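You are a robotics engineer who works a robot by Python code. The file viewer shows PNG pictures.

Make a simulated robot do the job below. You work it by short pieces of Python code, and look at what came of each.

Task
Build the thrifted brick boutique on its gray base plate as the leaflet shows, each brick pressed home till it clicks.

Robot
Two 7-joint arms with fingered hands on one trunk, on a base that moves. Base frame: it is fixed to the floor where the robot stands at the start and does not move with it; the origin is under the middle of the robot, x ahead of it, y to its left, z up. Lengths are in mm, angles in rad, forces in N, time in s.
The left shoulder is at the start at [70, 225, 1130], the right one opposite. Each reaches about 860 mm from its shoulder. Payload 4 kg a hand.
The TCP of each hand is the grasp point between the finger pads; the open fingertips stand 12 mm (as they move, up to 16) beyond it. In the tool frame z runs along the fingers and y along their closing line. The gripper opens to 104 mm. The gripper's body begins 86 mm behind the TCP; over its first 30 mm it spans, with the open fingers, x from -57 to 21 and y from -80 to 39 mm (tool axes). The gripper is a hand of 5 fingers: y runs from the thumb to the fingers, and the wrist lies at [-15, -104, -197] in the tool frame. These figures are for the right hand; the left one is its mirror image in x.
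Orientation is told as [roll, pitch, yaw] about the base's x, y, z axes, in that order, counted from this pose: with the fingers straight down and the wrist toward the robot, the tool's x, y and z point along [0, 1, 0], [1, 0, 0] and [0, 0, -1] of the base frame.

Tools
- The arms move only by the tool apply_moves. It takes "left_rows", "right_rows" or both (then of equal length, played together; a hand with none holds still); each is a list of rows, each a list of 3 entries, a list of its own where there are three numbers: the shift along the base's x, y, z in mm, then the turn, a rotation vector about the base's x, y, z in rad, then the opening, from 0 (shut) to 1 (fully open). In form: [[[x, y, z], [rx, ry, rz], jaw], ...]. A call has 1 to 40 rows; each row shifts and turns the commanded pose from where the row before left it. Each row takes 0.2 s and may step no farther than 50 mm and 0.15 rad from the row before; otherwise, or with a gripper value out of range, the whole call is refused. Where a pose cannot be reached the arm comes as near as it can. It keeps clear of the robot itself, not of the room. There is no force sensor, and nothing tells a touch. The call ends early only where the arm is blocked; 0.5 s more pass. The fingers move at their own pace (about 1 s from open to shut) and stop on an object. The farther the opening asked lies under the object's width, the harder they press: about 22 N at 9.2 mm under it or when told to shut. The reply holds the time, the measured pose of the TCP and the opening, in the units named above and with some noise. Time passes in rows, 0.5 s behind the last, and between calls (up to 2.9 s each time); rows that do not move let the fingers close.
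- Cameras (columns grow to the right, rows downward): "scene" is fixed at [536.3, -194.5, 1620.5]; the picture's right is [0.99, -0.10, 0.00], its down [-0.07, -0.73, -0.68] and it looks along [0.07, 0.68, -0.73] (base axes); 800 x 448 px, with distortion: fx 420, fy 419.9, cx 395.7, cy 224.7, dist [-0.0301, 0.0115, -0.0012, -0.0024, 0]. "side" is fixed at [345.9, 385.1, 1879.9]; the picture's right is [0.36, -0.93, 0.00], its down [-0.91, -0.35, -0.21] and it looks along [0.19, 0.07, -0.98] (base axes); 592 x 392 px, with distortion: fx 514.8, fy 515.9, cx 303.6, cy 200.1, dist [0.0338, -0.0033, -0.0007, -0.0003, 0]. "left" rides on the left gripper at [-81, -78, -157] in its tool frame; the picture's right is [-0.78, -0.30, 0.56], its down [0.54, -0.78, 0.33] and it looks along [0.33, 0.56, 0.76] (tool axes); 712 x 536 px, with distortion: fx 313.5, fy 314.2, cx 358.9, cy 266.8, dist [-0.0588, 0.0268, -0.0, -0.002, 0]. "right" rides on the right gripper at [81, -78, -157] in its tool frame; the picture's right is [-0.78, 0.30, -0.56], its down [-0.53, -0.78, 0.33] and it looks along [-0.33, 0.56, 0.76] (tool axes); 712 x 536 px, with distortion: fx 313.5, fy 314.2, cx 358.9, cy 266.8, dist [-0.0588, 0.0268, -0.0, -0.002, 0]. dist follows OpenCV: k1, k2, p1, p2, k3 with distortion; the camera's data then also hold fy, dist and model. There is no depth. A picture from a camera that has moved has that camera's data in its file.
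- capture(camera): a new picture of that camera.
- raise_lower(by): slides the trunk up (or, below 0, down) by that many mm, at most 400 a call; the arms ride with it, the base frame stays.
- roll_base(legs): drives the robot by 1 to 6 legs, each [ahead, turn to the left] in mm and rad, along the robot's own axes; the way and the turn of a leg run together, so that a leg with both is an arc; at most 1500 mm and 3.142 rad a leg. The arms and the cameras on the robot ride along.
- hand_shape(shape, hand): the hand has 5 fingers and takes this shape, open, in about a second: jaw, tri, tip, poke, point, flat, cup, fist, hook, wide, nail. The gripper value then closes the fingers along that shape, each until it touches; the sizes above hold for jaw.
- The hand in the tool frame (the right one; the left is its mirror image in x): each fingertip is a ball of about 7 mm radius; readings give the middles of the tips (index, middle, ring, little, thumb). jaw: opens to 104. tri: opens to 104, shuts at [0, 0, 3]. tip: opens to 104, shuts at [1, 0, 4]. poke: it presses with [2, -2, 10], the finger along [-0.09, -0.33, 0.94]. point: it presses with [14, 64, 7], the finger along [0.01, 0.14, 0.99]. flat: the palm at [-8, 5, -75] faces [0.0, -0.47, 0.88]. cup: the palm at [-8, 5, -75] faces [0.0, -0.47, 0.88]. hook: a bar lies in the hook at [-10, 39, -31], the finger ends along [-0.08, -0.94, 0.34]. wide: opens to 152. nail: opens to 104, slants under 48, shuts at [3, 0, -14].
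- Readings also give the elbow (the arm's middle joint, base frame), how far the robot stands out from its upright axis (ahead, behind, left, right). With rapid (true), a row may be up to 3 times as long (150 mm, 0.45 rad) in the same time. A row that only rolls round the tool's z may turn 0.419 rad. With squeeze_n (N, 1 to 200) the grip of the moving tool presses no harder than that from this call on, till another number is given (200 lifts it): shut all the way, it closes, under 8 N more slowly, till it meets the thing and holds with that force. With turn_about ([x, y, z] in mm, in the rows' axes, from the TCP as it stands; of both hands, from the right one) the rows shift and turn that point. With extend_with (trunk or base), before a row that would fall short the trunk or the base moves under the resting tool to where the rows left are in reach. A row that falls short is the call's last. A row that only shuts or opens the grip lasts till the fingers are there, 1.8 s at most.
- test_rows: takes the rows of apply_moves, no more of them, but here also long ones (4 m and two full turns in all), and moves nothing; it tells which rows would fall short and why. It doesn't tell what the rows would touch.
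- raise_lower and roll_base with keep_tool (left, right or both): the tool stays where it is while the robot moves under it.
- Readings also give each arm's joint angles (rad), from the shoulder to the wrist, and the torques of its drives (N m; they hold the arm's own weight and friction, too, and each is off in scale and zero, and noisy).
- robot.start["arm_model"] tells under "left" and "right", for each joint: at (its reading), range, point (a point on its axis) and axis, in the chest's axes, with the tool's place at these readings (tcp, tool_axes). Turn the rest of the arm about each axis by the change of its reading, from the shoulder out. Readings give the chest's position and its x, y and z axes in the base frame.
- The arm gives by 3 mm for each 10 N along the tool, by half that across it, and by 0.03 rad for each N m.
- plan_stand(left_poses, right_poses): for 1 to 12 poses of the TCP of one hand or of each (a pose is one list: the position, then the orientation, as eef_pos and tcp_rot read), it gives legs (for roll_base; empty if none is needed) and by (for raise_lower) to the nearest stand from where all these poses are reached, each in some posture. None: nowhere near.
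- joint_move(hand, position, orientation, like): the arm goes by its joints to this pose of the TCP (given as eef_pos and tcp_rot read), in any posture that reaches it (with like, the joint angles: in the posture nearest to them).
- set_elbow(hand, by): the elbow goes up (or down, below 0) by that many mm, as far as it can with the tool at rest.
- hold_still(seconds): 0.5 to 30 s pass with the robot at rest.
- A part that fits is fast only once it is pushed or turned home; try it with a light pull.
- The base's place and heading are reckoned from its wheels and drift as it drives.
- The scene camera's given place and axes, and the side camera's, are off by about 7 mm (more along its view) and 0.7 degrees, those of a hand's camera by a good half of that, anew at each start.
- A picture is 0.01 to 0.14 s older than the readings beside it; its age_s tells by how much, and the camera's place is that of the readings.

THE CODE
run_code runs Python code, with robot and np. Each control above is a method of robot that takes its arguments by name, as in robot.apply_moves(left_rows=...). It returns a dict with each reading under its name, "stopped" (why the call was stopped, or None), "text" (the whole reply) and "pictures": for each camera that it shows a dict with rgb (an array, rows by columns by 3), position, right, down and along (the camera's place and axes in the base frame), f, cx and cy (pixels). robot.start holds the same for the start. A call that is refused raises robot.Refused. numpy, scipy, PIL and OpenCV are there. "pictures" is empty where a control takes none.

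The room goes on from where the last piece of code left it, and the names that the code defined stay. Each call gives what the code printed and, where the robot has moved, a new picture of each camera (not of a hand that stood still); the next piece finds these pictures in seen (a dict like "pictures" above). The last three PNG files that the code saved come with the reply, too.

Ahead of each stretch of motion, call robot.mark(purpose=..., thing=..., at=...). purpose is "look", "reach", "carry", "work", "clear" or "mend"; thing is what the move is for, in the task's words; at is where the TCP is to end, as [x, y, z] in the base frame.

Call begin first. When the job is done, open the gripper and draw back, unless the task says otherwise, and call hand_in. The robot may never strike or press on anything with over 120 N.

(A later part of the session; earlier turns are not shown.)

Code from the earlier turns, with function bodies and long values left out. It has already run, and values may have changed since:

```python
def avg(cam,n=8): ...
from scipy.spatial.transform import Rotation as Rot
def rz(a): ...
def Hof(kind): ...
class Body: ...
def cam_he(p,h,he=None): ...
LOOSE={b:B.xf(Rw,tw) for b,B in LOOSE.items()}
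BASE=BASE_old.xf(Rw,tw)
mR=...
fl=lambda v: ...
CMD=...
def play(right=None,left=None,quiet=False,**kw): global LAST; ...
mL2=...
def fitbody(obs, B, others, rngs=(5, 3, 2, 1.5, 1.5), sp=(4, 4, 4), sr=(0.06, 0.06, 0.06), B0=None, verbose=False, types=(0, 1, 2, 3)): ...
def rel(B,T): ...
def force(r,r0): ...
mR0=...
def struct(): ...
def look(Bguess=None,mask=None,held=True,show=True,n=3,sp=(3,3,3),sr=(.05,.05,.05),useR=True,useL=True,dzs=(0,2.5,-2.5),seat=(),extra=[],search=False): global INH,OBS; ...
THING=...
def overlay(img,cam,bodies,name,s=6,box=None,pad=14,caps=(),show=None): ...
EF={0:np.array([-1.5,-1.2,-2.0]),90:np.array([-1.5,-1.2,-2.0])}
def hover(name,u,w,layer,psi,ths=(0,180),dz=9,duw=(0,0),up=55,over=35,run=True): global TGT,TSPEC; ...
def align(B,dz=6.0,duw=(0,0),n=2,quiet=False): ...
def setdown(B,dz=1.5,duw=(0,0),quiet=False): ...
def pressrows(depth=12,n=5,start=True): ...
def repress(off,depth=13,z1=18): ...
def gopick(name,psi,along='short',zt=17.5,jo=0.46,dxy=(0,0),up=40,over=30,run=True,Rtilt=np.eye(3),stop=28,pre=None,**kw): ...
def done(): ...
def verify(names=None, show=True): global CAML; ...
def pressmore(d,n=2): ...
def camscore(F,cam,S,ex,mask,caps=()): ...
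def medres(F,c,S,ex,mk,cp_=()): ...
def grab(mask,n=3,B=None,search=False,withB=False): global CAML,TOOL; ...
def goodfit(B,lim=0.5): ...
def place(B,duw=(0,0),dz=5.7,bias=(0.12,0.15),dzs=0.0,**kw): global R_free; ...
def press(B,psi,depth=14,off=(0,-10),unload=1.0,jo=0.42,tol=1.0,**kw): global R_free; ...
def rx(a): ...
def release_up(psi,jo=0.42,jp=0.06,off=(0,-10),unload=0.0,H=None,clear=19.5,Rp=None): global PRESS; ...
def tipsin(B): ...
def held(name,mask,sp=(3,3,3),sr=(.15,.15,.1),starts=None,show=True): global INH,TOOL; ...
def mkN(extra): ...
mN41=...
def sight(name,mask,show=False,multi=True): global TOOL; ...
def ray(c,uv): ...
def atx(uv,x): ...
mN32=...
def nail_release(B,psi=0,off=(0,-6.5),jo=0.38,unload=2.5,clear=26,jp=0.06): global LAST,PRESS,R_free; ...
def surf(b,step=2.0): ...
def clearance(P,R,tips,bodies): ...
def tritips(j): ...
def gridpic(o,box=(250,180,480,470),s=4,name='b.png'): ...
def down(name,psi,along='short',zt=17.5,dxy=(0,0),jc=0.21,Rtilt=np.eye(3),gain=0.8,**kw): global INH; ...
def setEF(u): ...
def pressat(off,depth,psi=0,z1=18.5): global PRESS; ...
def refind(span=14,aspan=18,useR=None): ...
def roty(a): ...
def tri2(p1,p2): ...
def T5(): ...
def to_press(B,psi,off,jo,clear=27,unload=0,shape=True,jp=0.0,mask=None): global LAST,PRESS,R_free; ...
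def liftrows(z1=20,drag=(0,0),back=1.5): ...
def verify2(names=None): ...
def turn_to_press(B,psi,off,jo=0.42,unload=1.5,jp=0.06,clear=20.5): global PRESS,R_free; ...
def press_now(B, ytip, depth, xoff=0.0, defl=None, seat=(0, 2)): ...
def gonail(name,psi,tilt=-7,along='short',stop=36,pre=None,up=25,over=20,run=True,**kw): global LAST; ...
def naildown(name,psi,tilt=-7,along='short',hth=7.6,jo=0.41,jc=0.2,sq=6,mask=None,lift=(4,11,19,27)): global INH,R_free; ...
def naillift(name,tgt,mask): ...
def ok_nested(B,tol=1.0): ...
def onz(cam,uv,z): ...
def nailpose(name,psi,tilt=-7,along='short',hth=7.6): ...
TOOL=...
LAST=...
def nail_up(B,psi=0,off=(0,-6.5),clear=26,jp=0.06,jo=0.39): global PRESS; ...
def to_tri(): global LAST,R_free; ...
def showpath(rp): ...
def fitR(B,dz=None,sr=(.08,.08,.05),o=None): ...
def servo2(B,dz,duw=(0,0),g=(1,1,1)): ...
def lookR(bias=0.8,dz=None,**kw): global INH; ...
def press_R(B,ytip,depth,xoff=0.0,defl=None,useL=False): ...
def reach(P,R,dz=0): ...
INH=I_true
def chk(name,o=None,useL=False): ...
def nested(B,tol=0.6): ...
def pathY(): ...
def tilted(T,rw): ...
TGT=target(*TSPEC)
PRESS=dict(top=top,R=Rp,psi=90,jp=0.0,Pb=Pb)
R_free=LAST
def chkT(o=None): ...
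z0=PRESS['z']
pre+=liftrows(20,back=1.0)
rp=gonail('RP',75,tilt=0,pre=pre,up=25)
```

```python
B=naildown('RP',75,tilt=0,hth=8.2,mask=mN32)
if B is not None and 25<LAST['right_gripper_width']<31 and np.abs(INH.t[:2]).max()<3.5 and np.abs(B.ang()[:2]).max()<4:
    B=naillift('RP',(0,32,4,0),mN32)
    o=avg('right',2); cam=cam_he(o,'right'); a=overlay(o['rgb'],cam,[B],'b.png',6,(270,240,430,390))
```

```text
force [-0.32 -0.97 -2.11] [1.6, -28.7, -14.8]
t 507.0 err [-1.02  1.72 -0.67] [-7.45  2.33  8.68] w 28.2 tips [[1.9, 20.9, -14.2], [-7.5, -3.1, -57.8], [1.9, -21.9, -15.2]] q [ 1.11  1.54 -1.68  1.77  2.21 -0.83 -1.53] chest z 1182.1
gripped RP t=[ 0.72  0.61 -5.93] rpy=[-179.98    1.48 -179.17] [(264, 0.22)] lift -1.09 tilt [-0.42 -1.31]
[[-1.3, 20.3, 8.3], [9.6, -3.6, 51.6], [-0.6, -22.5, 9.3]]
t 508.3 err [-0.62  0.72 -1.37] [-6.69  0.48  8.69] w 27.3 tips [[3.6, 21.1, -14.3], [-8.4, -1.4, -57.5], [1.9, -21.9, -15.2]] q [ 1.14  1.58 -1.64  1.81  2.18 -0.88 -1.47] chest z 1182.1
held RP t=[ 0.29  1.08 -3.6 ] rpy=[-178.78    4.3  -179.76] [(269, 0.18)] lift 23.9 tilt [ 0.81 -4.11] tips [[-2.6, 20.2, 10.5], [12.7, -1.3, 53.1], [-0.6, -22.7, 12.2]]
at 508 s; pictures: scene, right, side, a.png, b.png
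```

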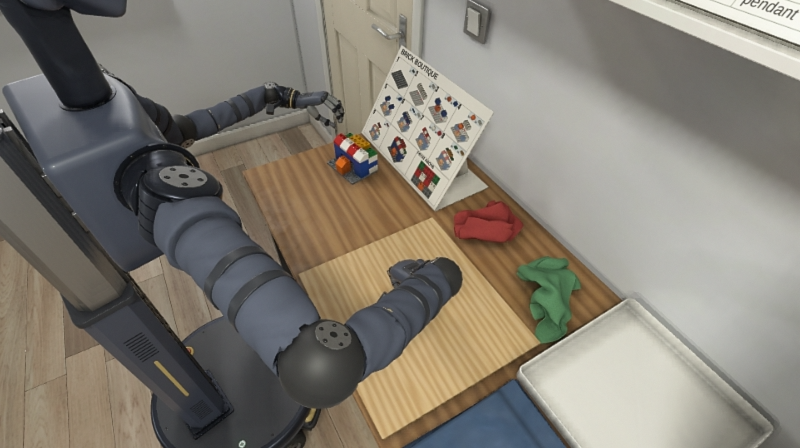

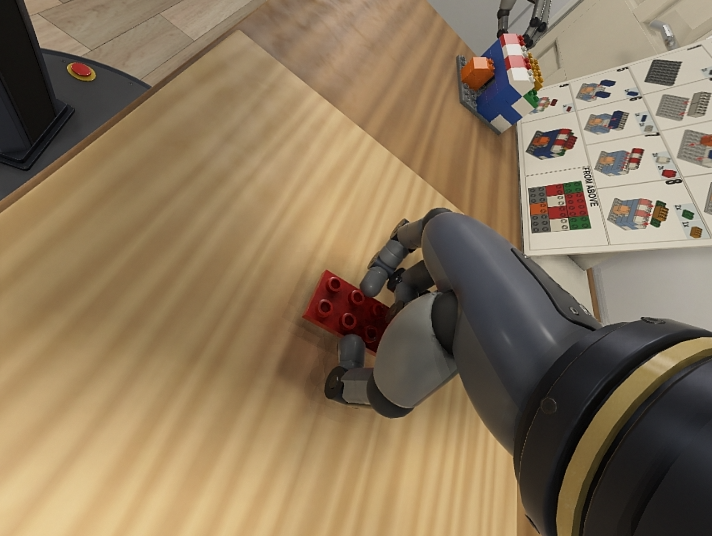

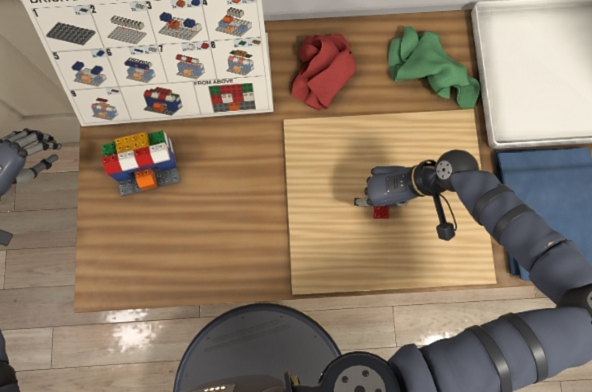

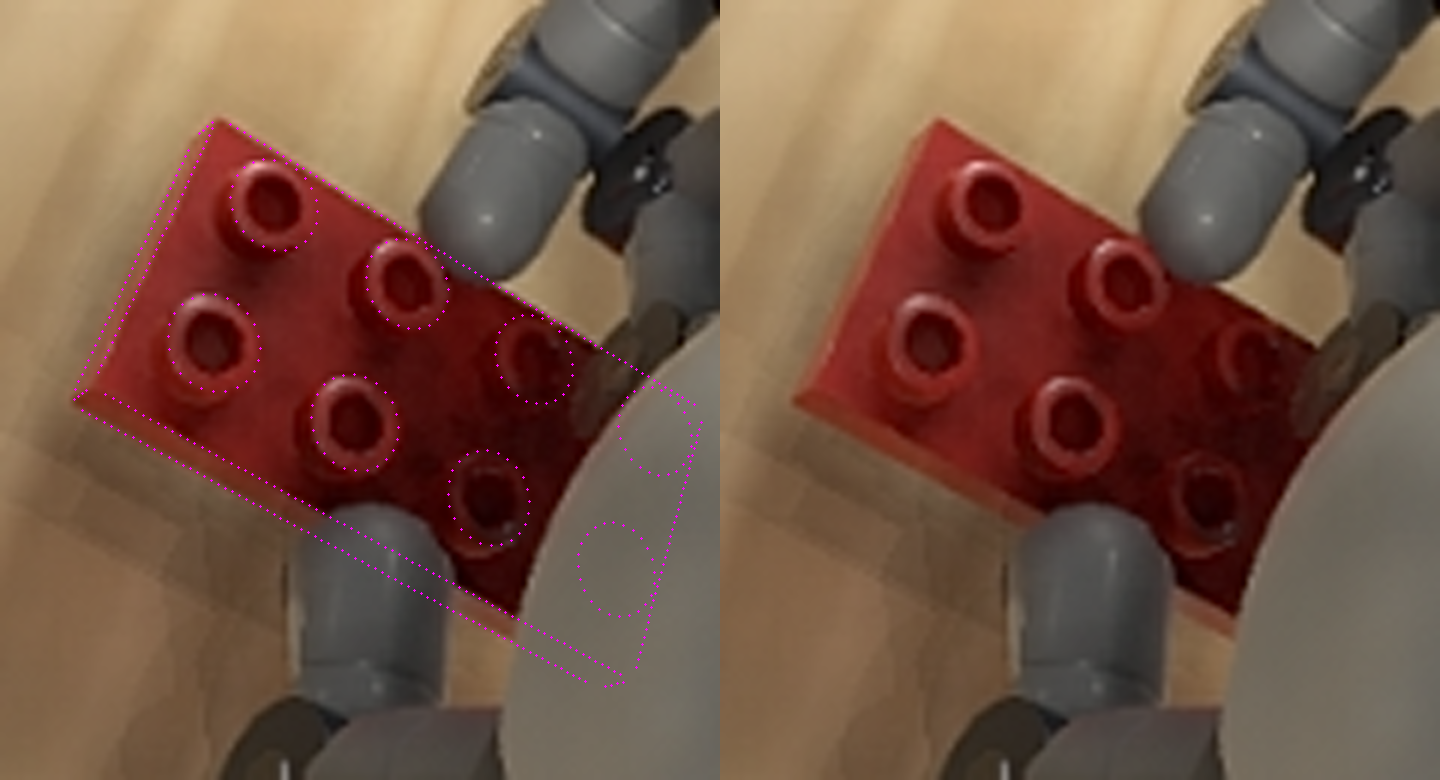

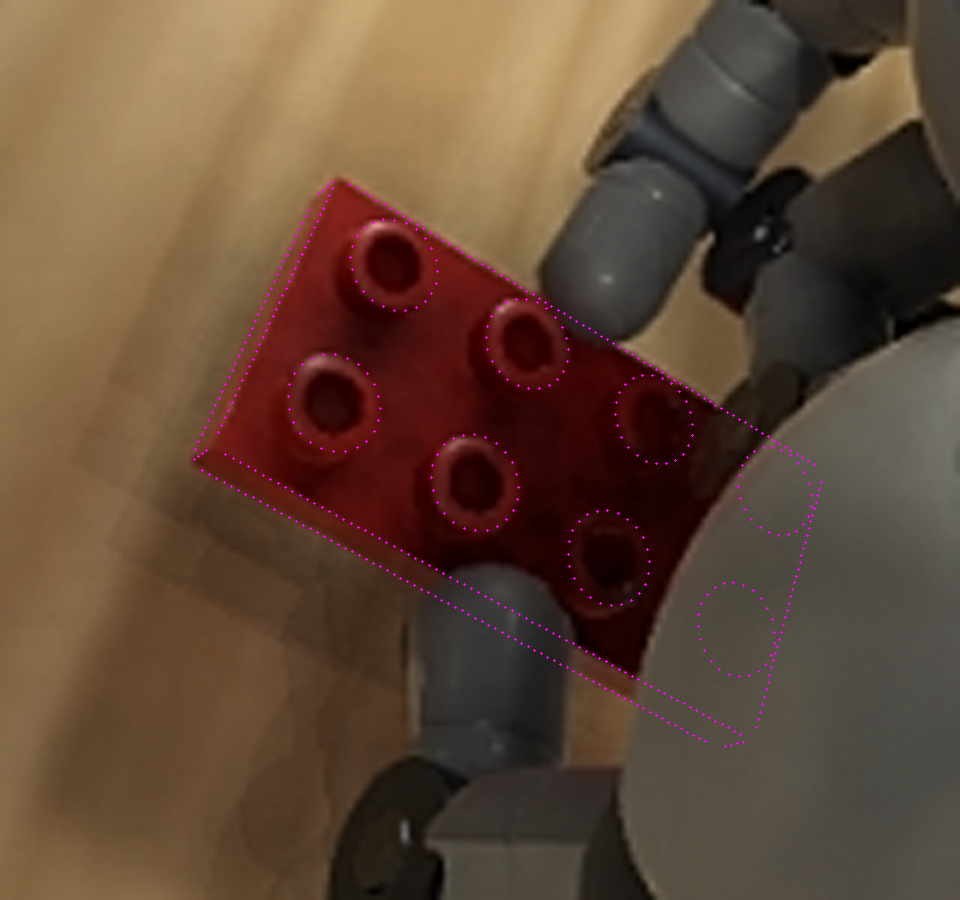

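```python
MASK=mN32
INH=Body('RP',Rot.from_euler('xyz',[-178.3,7.3,179.5],degrees=True).as_matrix(),INH.t+np.array([0.0,-0.9,-0.5])); EF[0]=np.array([0.4,0.8,-1.8])
rp=hover('RP',0,32,4,0,ths=(0,180),dz=10.5,duw=(0,0),up=60,over=30,run=False)
zs=[(np.round(BASE.R.T@(INH.xf(R,P).t-BASE.t)),reach(P,R)) for P,R,j in rp]; print(zs[-7:],min(r for _,r in zs))
rp=hover('RP',0,32,4,0,ths=(0,180),dz=10.5,duw=(0,0),up=60,over=30)
if 'RP' not in LOOSE:
    R_free=LAST; B=look(sr=(.08,.08,.05)); print(B.sd)
```

```text
('RP', 0, 32, 4, 0) rot from nominal 7.5 rows 18
[(array([ 97., -20., 126.]), np.float64(426.1)), (array([ 61.,  -1., 126.]), np.float64(455.3)), (array([ 25.,  18., 123.]), np.float64(488.4)), (array([  2.,  30., 115.]), np.float64(511.6)), (array([ -0.,  31., 105.]), np.float64(515.7)), (array([-0., 31., 99.]), np.float64(516.7)), (array([-0., 31., 96.]), np.float64(517.2))] 353.5
('RP', 0, 32, 4, 0) rot from nominal 7.5 rows 18
t 513.0 err [-2.53  2.02 -1.99] [0.05 6.49 3.4 ] w 27.0 tips [[3.4, 20.5, -13.5], [-8.4, -1.4, -57.5], [1.9, -21.9, -15.2]] q [ 1.34  0.17 -1.56  1.39  0.78 -1.23  1.41] chest z 1184.4
plate moved [ 0.27 -0.04] -0.04 fitR (1358, 0.27) fitL (1802, 0.38)
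RP off uwz [-1.95 -1.19  9.85] rot [-2.62 -1.86 -0.55] fit [(283, 0.34), (253, 0.43)] | tool-cmd [-1.12 -0.31 -2.8 ] [-0.28  0.14  0.14] inh [ 0.48  0.02 -4.43] [ 179.47    9.28 -179.73]
[0.11 0.1  0.11 0.28 0.27 0.27]
at 513 s; pictures: scene, right, side, a.png
```

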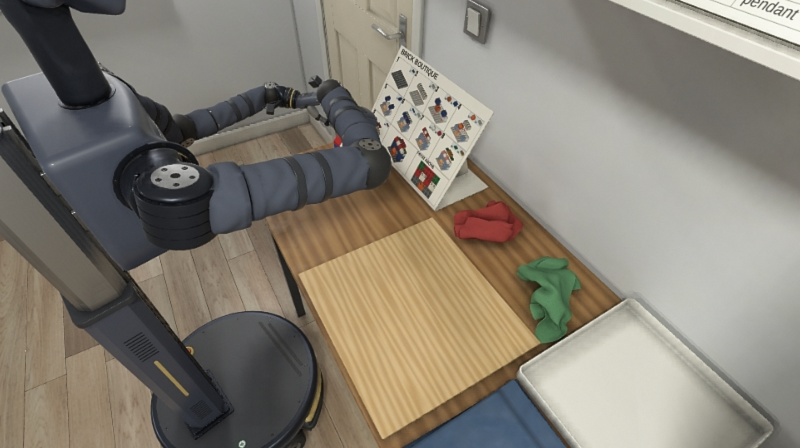

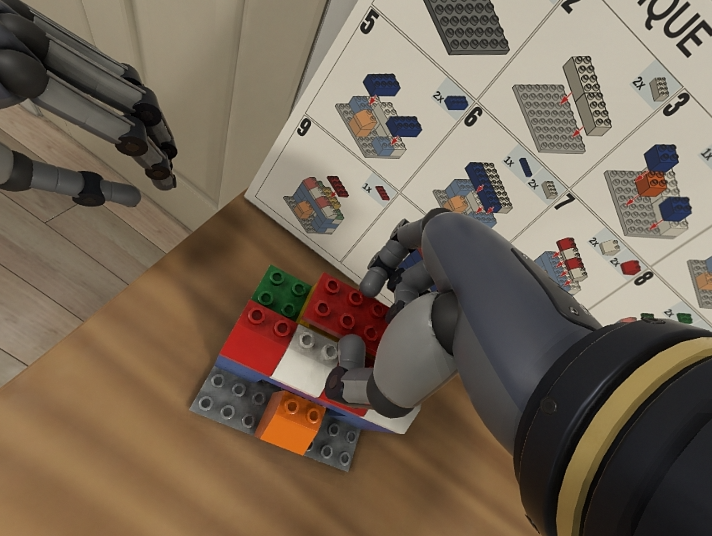

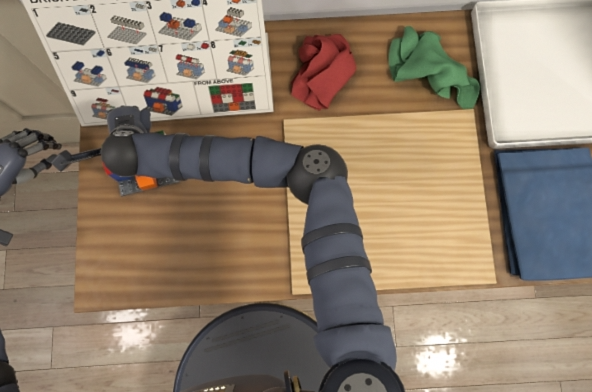

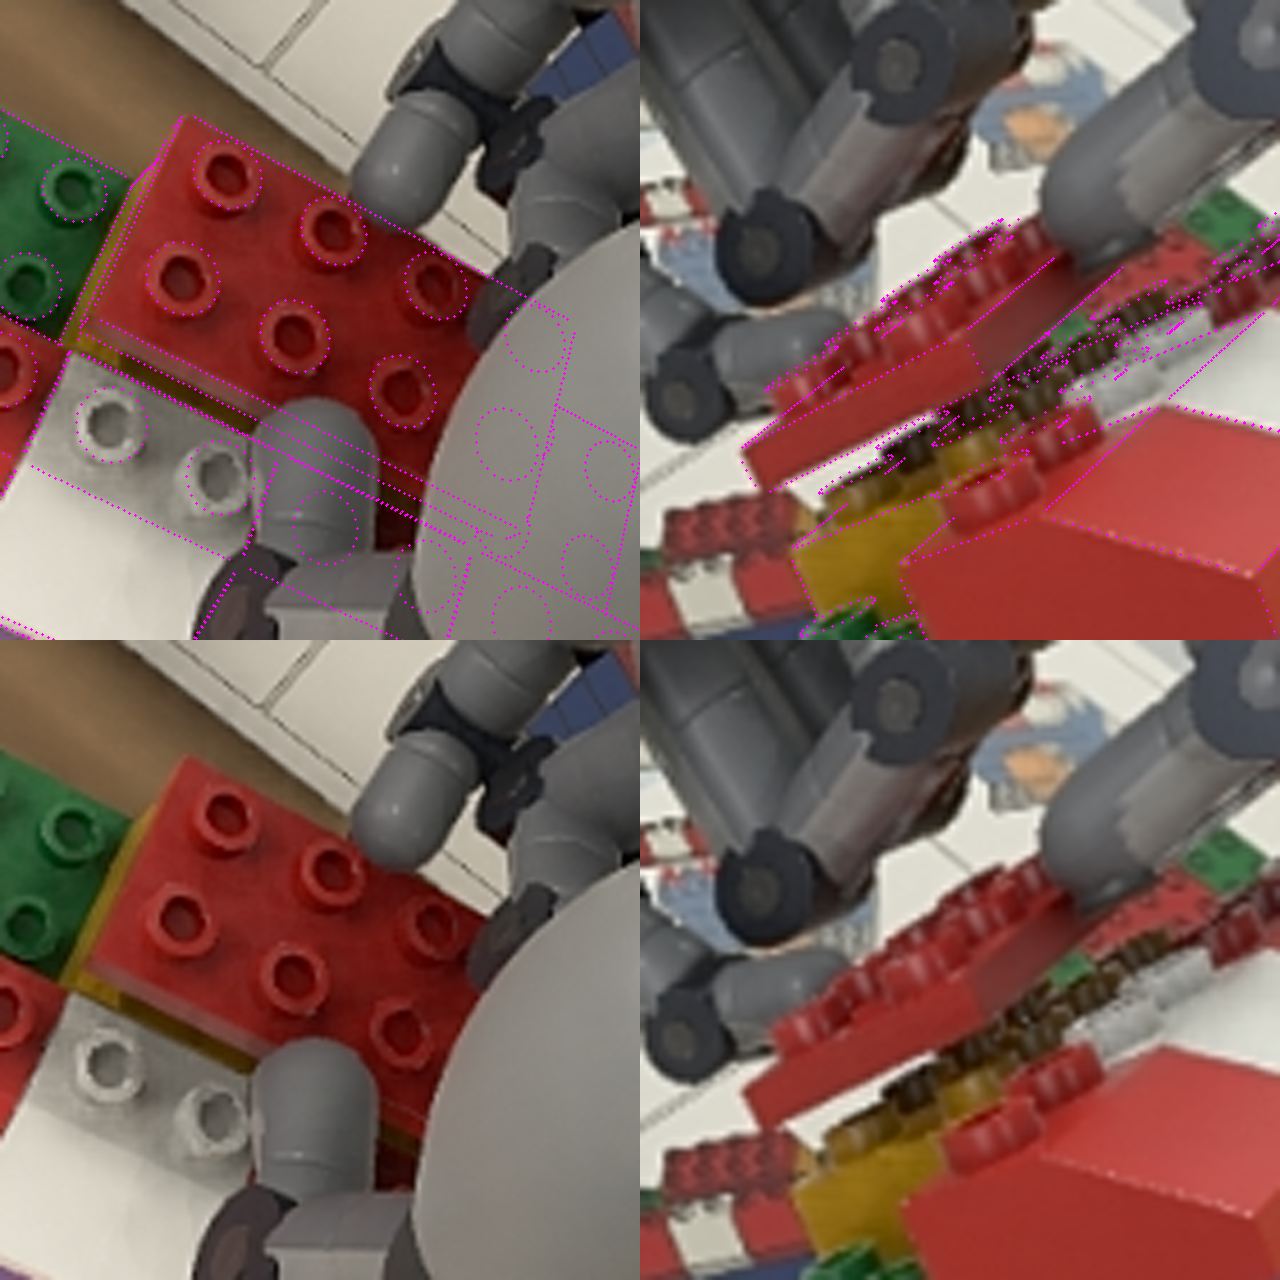

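```python
align(B,6.0,(0.1,0.1),n=3)
B=look(sr=(.08,.08,.05))
```

```text
t 513.7 err [-1.86  1.77 -0.74] [-2.41  5.48  4.62] w 27.0 tips [[3.4, 20.5, -13.5], [-8.4, -1.4, -57.5], [1.9, -21.9, -15.2]] q [ 1.32  0.21 -1.56  1.43  0.72 -1.19  1.45] chest z 1184.4
plate moved [-0.06  0.05] -0.01 fitR (1430, 0.29) fitL (1780, 0.39)
RP off uwz [0.54 0.25 7.08] rot [ 0.35 -0.54 -0.32] fit [(283, 0.28), (251, 0.38)] | tool-cmd [-0.84 -0.25 -1.5 ] [-0.31 -0.15  0.05] inh [ 0.32  0.16 -4.23] [ 179.88    9.54 -179.51]
at 514 s; pictures: scene, right, side, a.png
```

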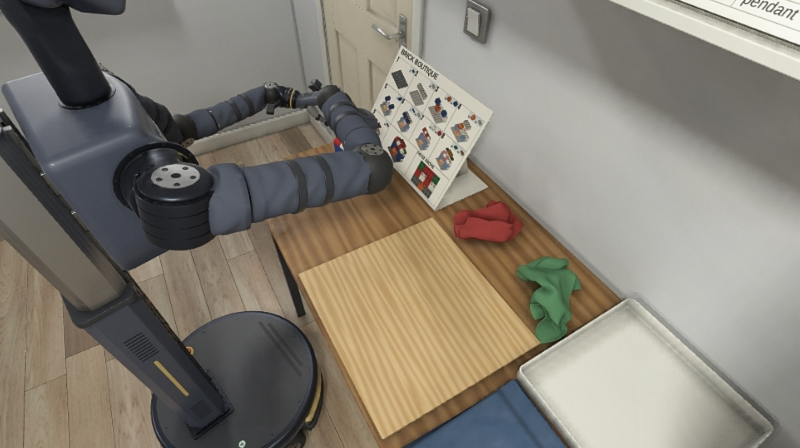

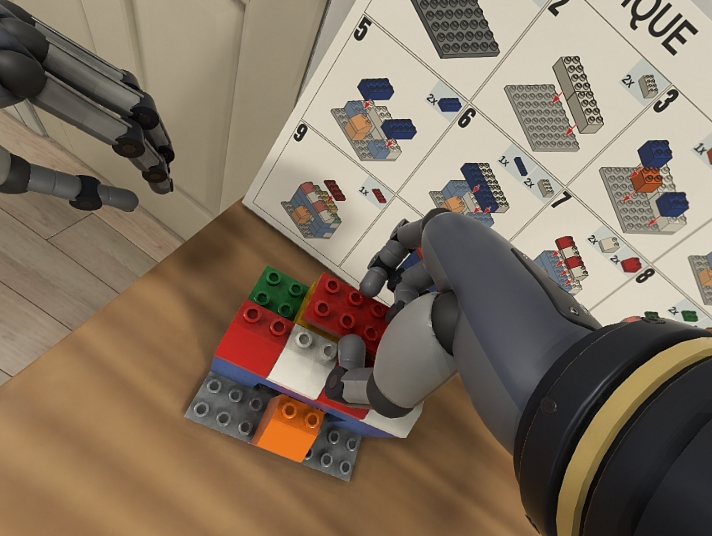

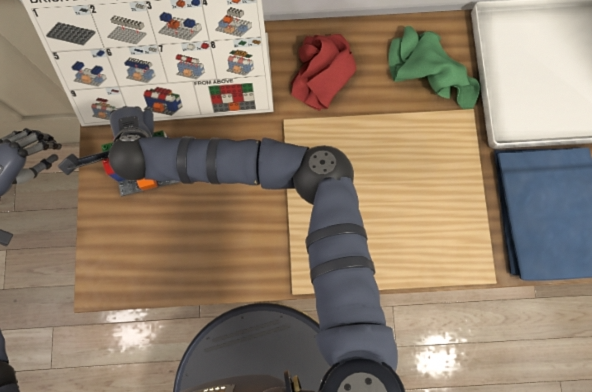

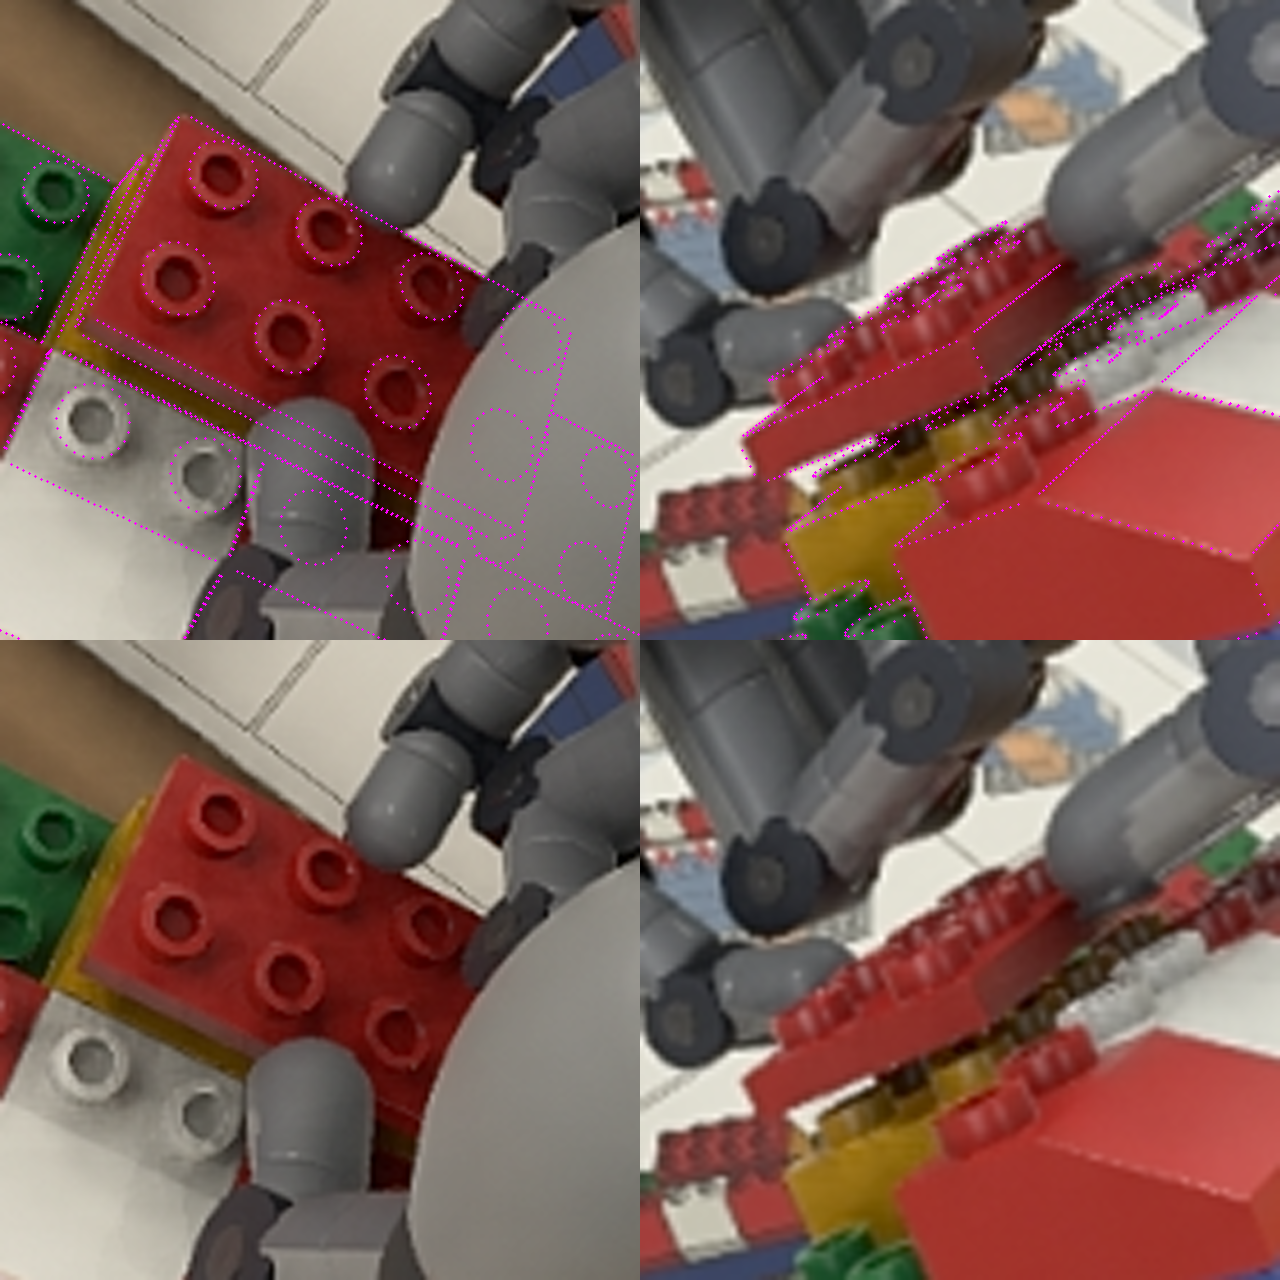

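```python
setdown(B,2.2,(0.05,-0.1))
B=look(sr=(.08,.08,.05),seat=(3.5,4.0)); print('force',force(LAST,R_free))
```

```text
t 514.6 err [-1.94  0.67  1.83] [-2.    0.79  8.17] w 27.2 tips [[3.4, 20.5, -13.5], [-8.4, -1.4, -57.5], [1.9, -21.9, -15.2]] q [ 1.32  0.21 -1.56  1.43  0.72 -1.17  1.44] chest z 1183.6
plate moved [-0.23  0.03] 0.06 fitR (1428, 0.3) fitL (1653, 0.38)
RP off uwz [0.76 0.11 3.88] rot [0.42 0.42 0.37] fit [(282, 0.3), (262, 0.49)] | tool-cmd [-0.31 -0.09  0.2 ] [-0.21 -0.12  0.36] inh [ 0.4   0.25 -4.2 ] [-179.81    9.16 -179.64]
force [-2.08  1.78 -5.54]
at 515 s; pictures: scene, side, a.png
```

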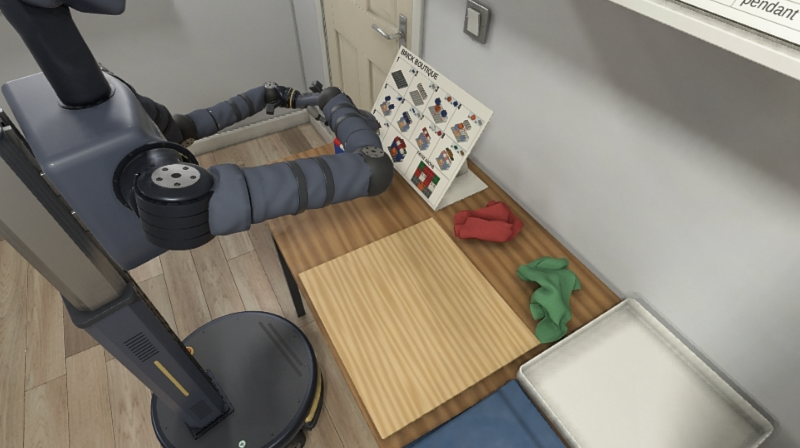

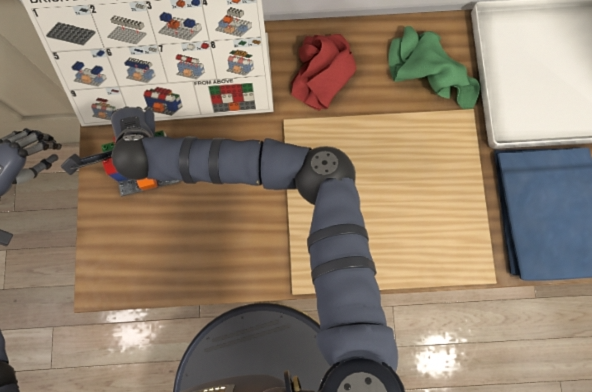

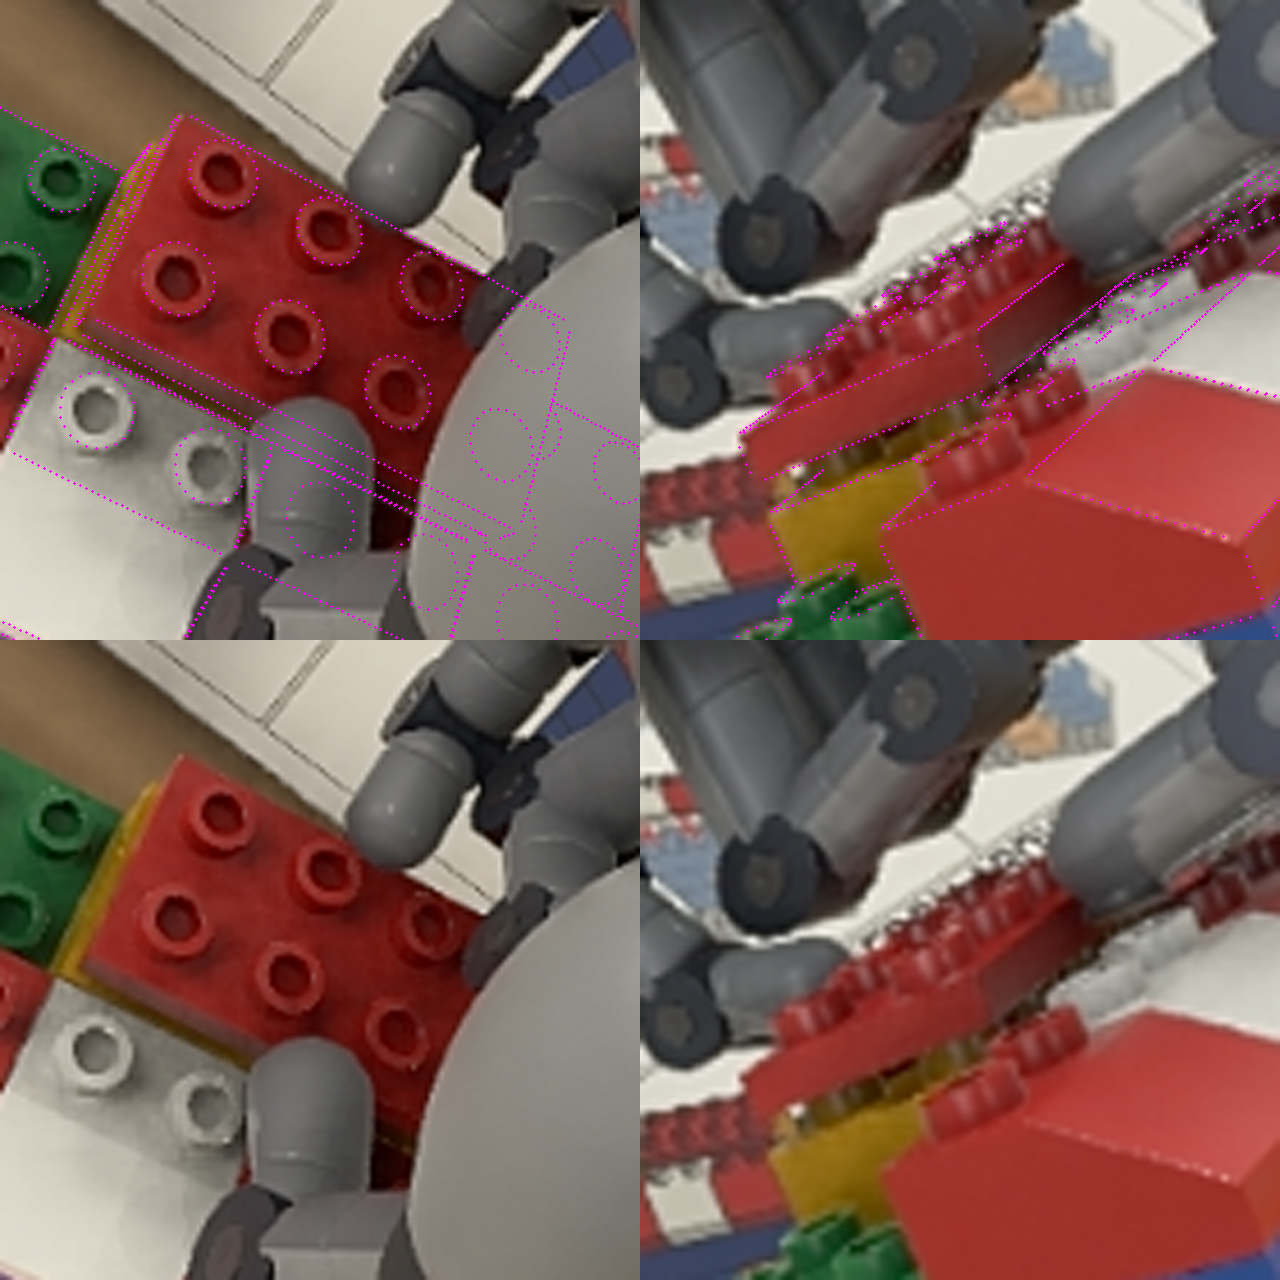

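```python
P,R,j=CMD['right']; d=BASE.R@np.array([-0.8,-0.05,0]); R2=rz(np.radians(-0.2))@R
play(right=[(P+d*.4+[0,0,1.6],R2,j),(P+d+[0,0,1.3],R2,j),(P+d+[0,0,0.1],R2,j)])
B=look(sr=(.08,.08,.05),seat=(3.5,4.0)); print('force',force(LAST,R_free))
```

```text
t 515.4 err [-0.13  1.26  0.63] [-2.    0.79 11.66] w 27.2 tips [[3.9, 21.1, -13.6], [-8.4, -1.4, -57.5], [1.9, -21.9, -15.2]] q [ 1.31  0.21 -1.56  1.42  0.72 -1.17  1.44] chest z 1183.5
plate moved [-0.58  0.24] 0.06 fitR (1427, 0.3) fitL (1634, 0.35)
RP off uwz [0.24 0.43 3.87] rot [0.17 0.63 0.48] fit [(282, 0.29), (263, 0.5)] | tool-cmd [-0.59  0.55  0.09] [-0.24 -0.26  0.55] inh [ 0.44  0.22 -4.18] [ 179.94    8.81 -179.82]
force [-0.9  -0.59 -4.48]
at 515 s; pictures: scene, side, a.png
```

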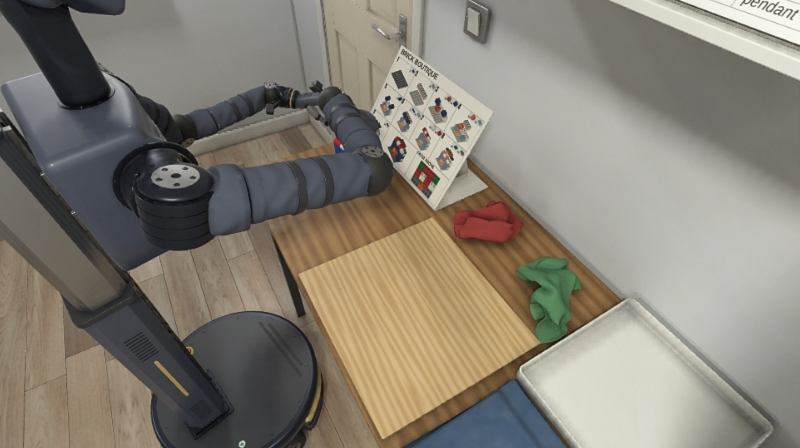

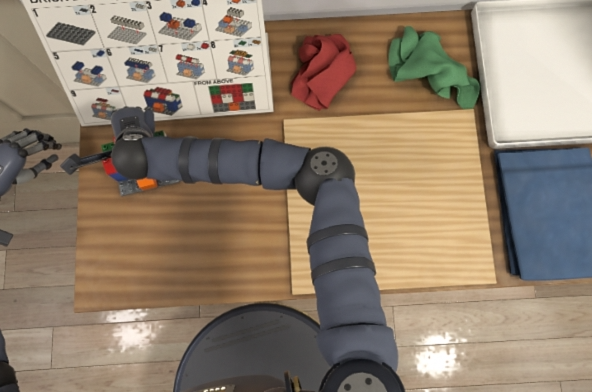

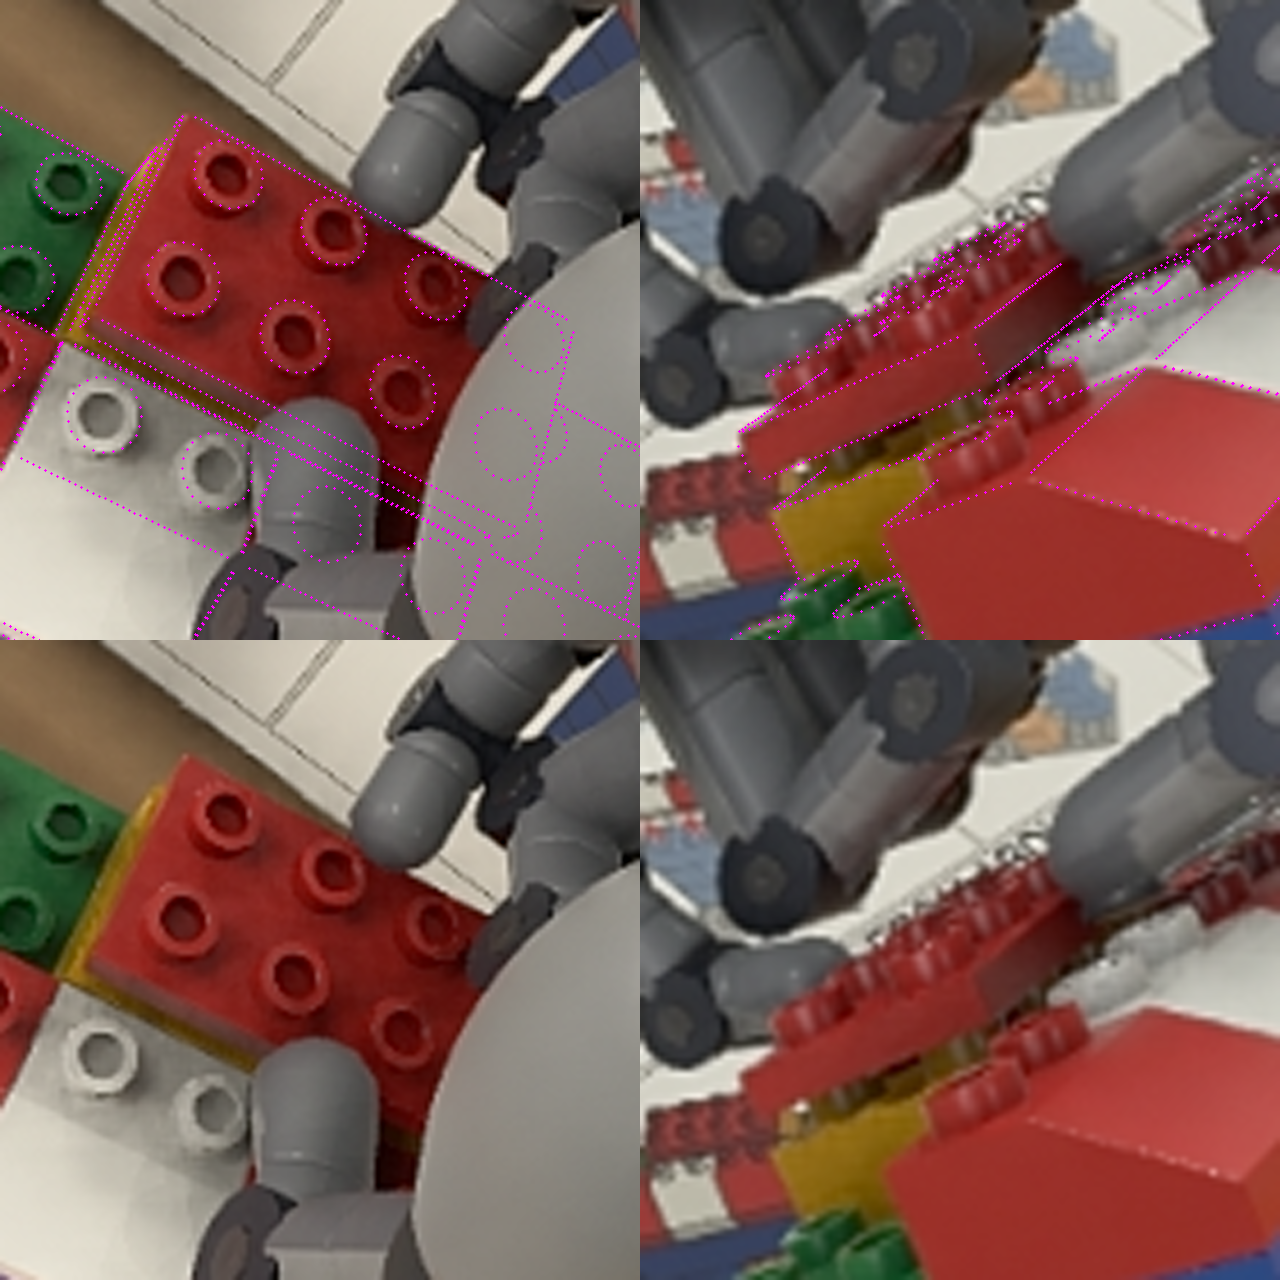

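```python
P,R,j=CMD['right']; d=BASE.R@np.array([-0.3,-0.7,0]); R2=rz(np.radians(-0.5))@R
play(right=[(P+d*.4+[0,0,1.4],R2,j),(P+d+[0,0,1.1],R2,j),(P+d+[0,0,0.0],R2,j)])
B=look(sr=(.08,.08,.05),seat=(3.5,4.0)); print('force',force(LAST,R_free))
```

```text
t 516.0 err [0.12 1.73 0.83] [-2.36  3.02  3.4 ] w 27.2 tips [[3.9, 21.1, -13.6], [-8.4, -1.4, -57.5], [1.9, -21.9, -15.2]] q [ 1.31  0.2  -1.56  1.43  0.71 -1.19  1.46] chest z 1183.6
plate moved [ 1.02 -0.37] -0.20 fitR (1392, 0.28) fitL (1626, 0.37)
RP off uwz [-0.24  0.08  3.12] rot [0.49 0.14 0.08] fit [(284, 0.3), (251, 0.48)] | tool-cmd [ 0.13  0.37 -0.42] [-0.2  -0.06  0.1 ] inh [ 0.2   0.38 -3.99] [-179.85    9.49  179.83]
force [-2.86  0.74 -5.08]
at 516 s; pictures: scene, side, a.png
```

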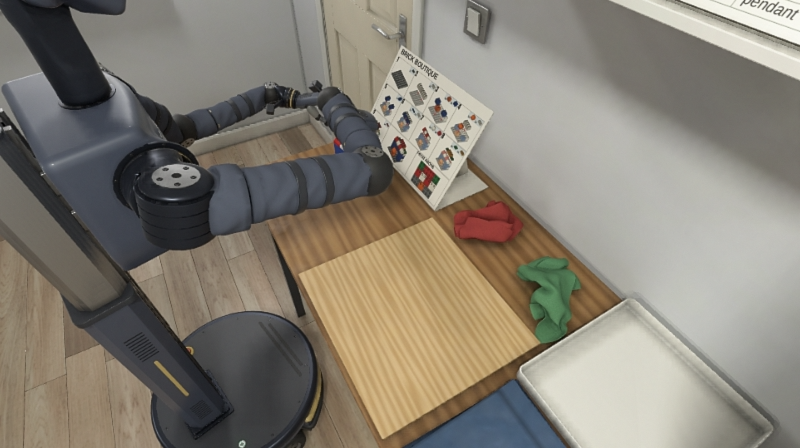

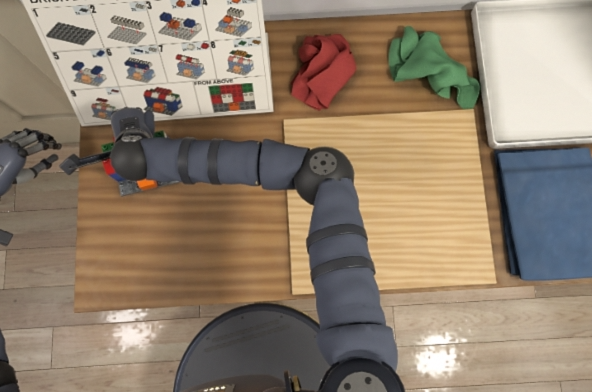

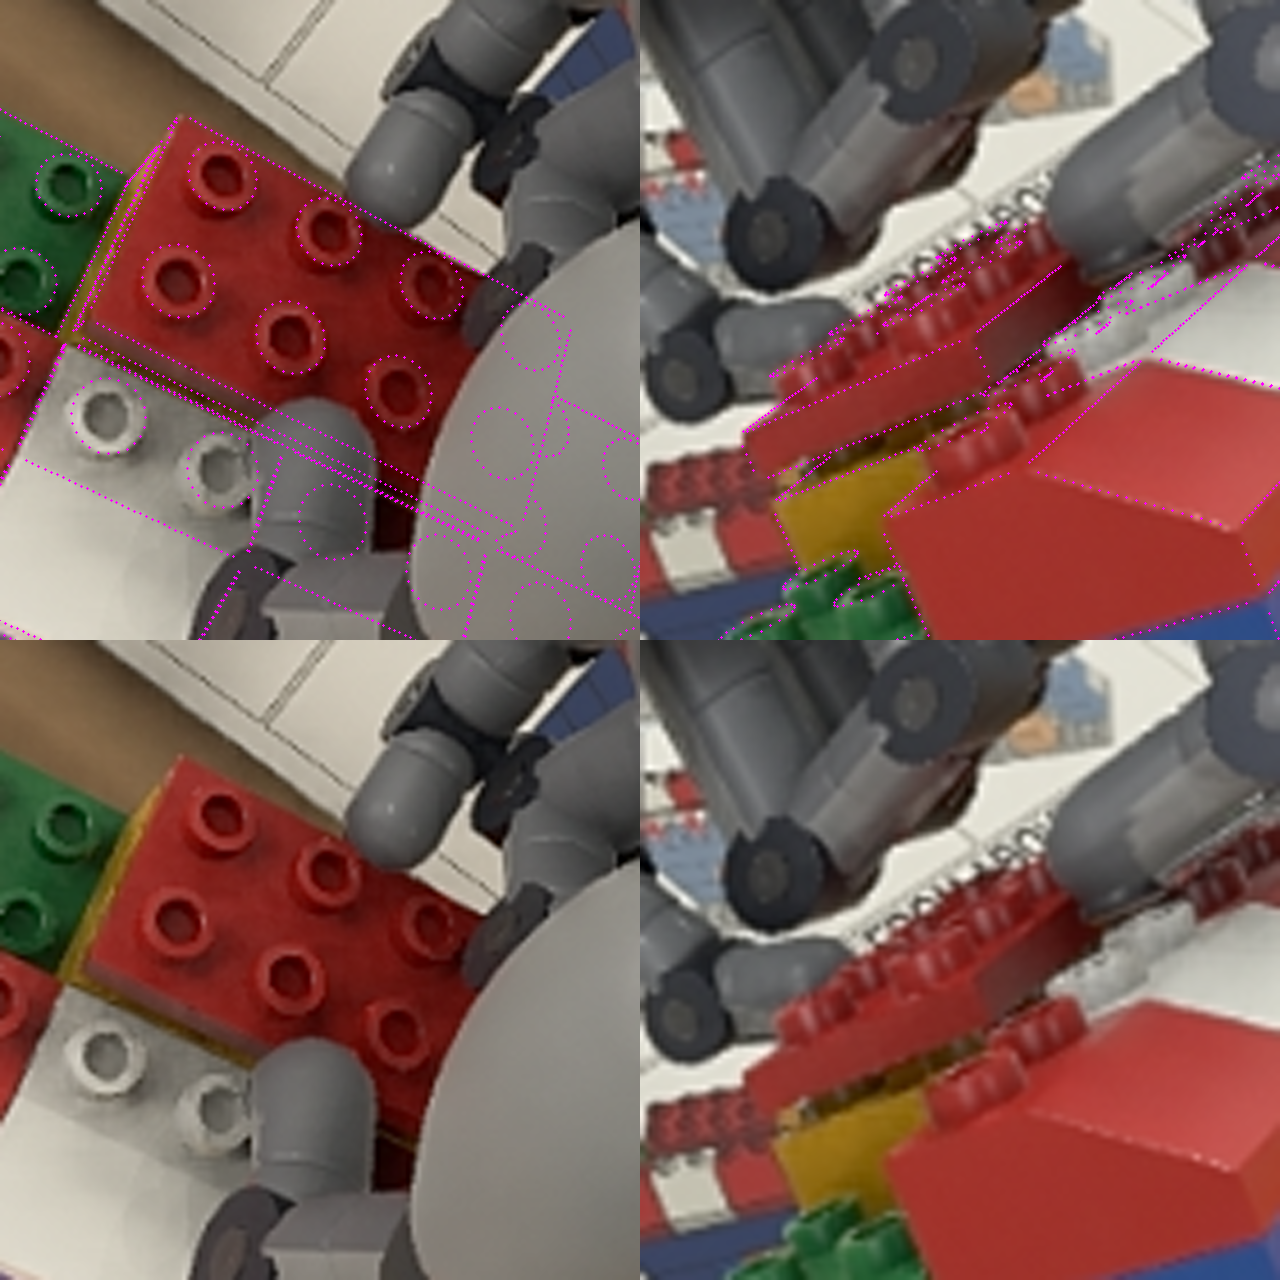

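```python
robot.mark(purpose='work',thing=THING[B.name],at=fl(TGT.t+[0,0,Hof(B.spec[2])+14]))
P,R,j=CMD['right']; Pa=P+[0,0,3.0]
play(right=[(P+[0,0,1.4],R,0.30),(Pa,R,0.37),(Pa+[0,0,0.7],R,0.39)])
B=look(Bguess=B,held=False,dzs=(0,),seat=(3.5,),mask=mN41); print(tipsin(B))
if nested(B):
    EF[0]=np.array([-0.3,0.3,-1.9]); nail_up(B,psi=0,off=(0,-0.5),clear=27,jp=0.0)
    B=look(Bguess=B,held=False,dzs=(0,),seat=(3.5,),mask=mN41)
    if nested(B):
        Pb,Rp=PRESS['Pb'],PRESS['R']
        LAST=robot.hand_shape(shape='tri',hand='right'); CMD['right'][2]=1.0
        play(right=[(Pb,Rp,0.6),(Pb-[0,0,3],Rp,0.3),(Pb-[0,0,6],Rp,0.1),(Pb-[0,0,6],Rp,0.0)],squeeze_n=200); R_free=LAST
        B=look(Bguess=B,held=False,dzs=(0,),seat=(3.5,),mask=mR0); print(tipsin(TGT))
```

```text
t 517.5 err [-0.08  1.63 -1.57] [-2.36  3.02  3.4 ] w 40.3 tips [[1.3, 27.8, -13.8], [-7.9, -4.2, -48.7], [0.8, -28.1, -16.0]] q [ 1.32  0.21 -1.56  1.43  0.72 -1.19  1.45] chest z 1183.6
plate moved [-0.3  -0.19] 0.05 fitR (980, 0.48) fitL (1622, 0.38)
RP off uwz [-2.75  0.18  3.3 ] rot [1.12 0.18 0.04] fit [(328, 0.29), (287, 0.61)] | tool-cmd [-2.5  -0.38 -1.43] [-0.14  0.15  0.19]
[[0.8, 26.9, 12.0], [15.7, -4.7, 45.3], [1.6, -28.9, 14.8]]
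at 517 s; pictures: scene, right, side, a.png
```

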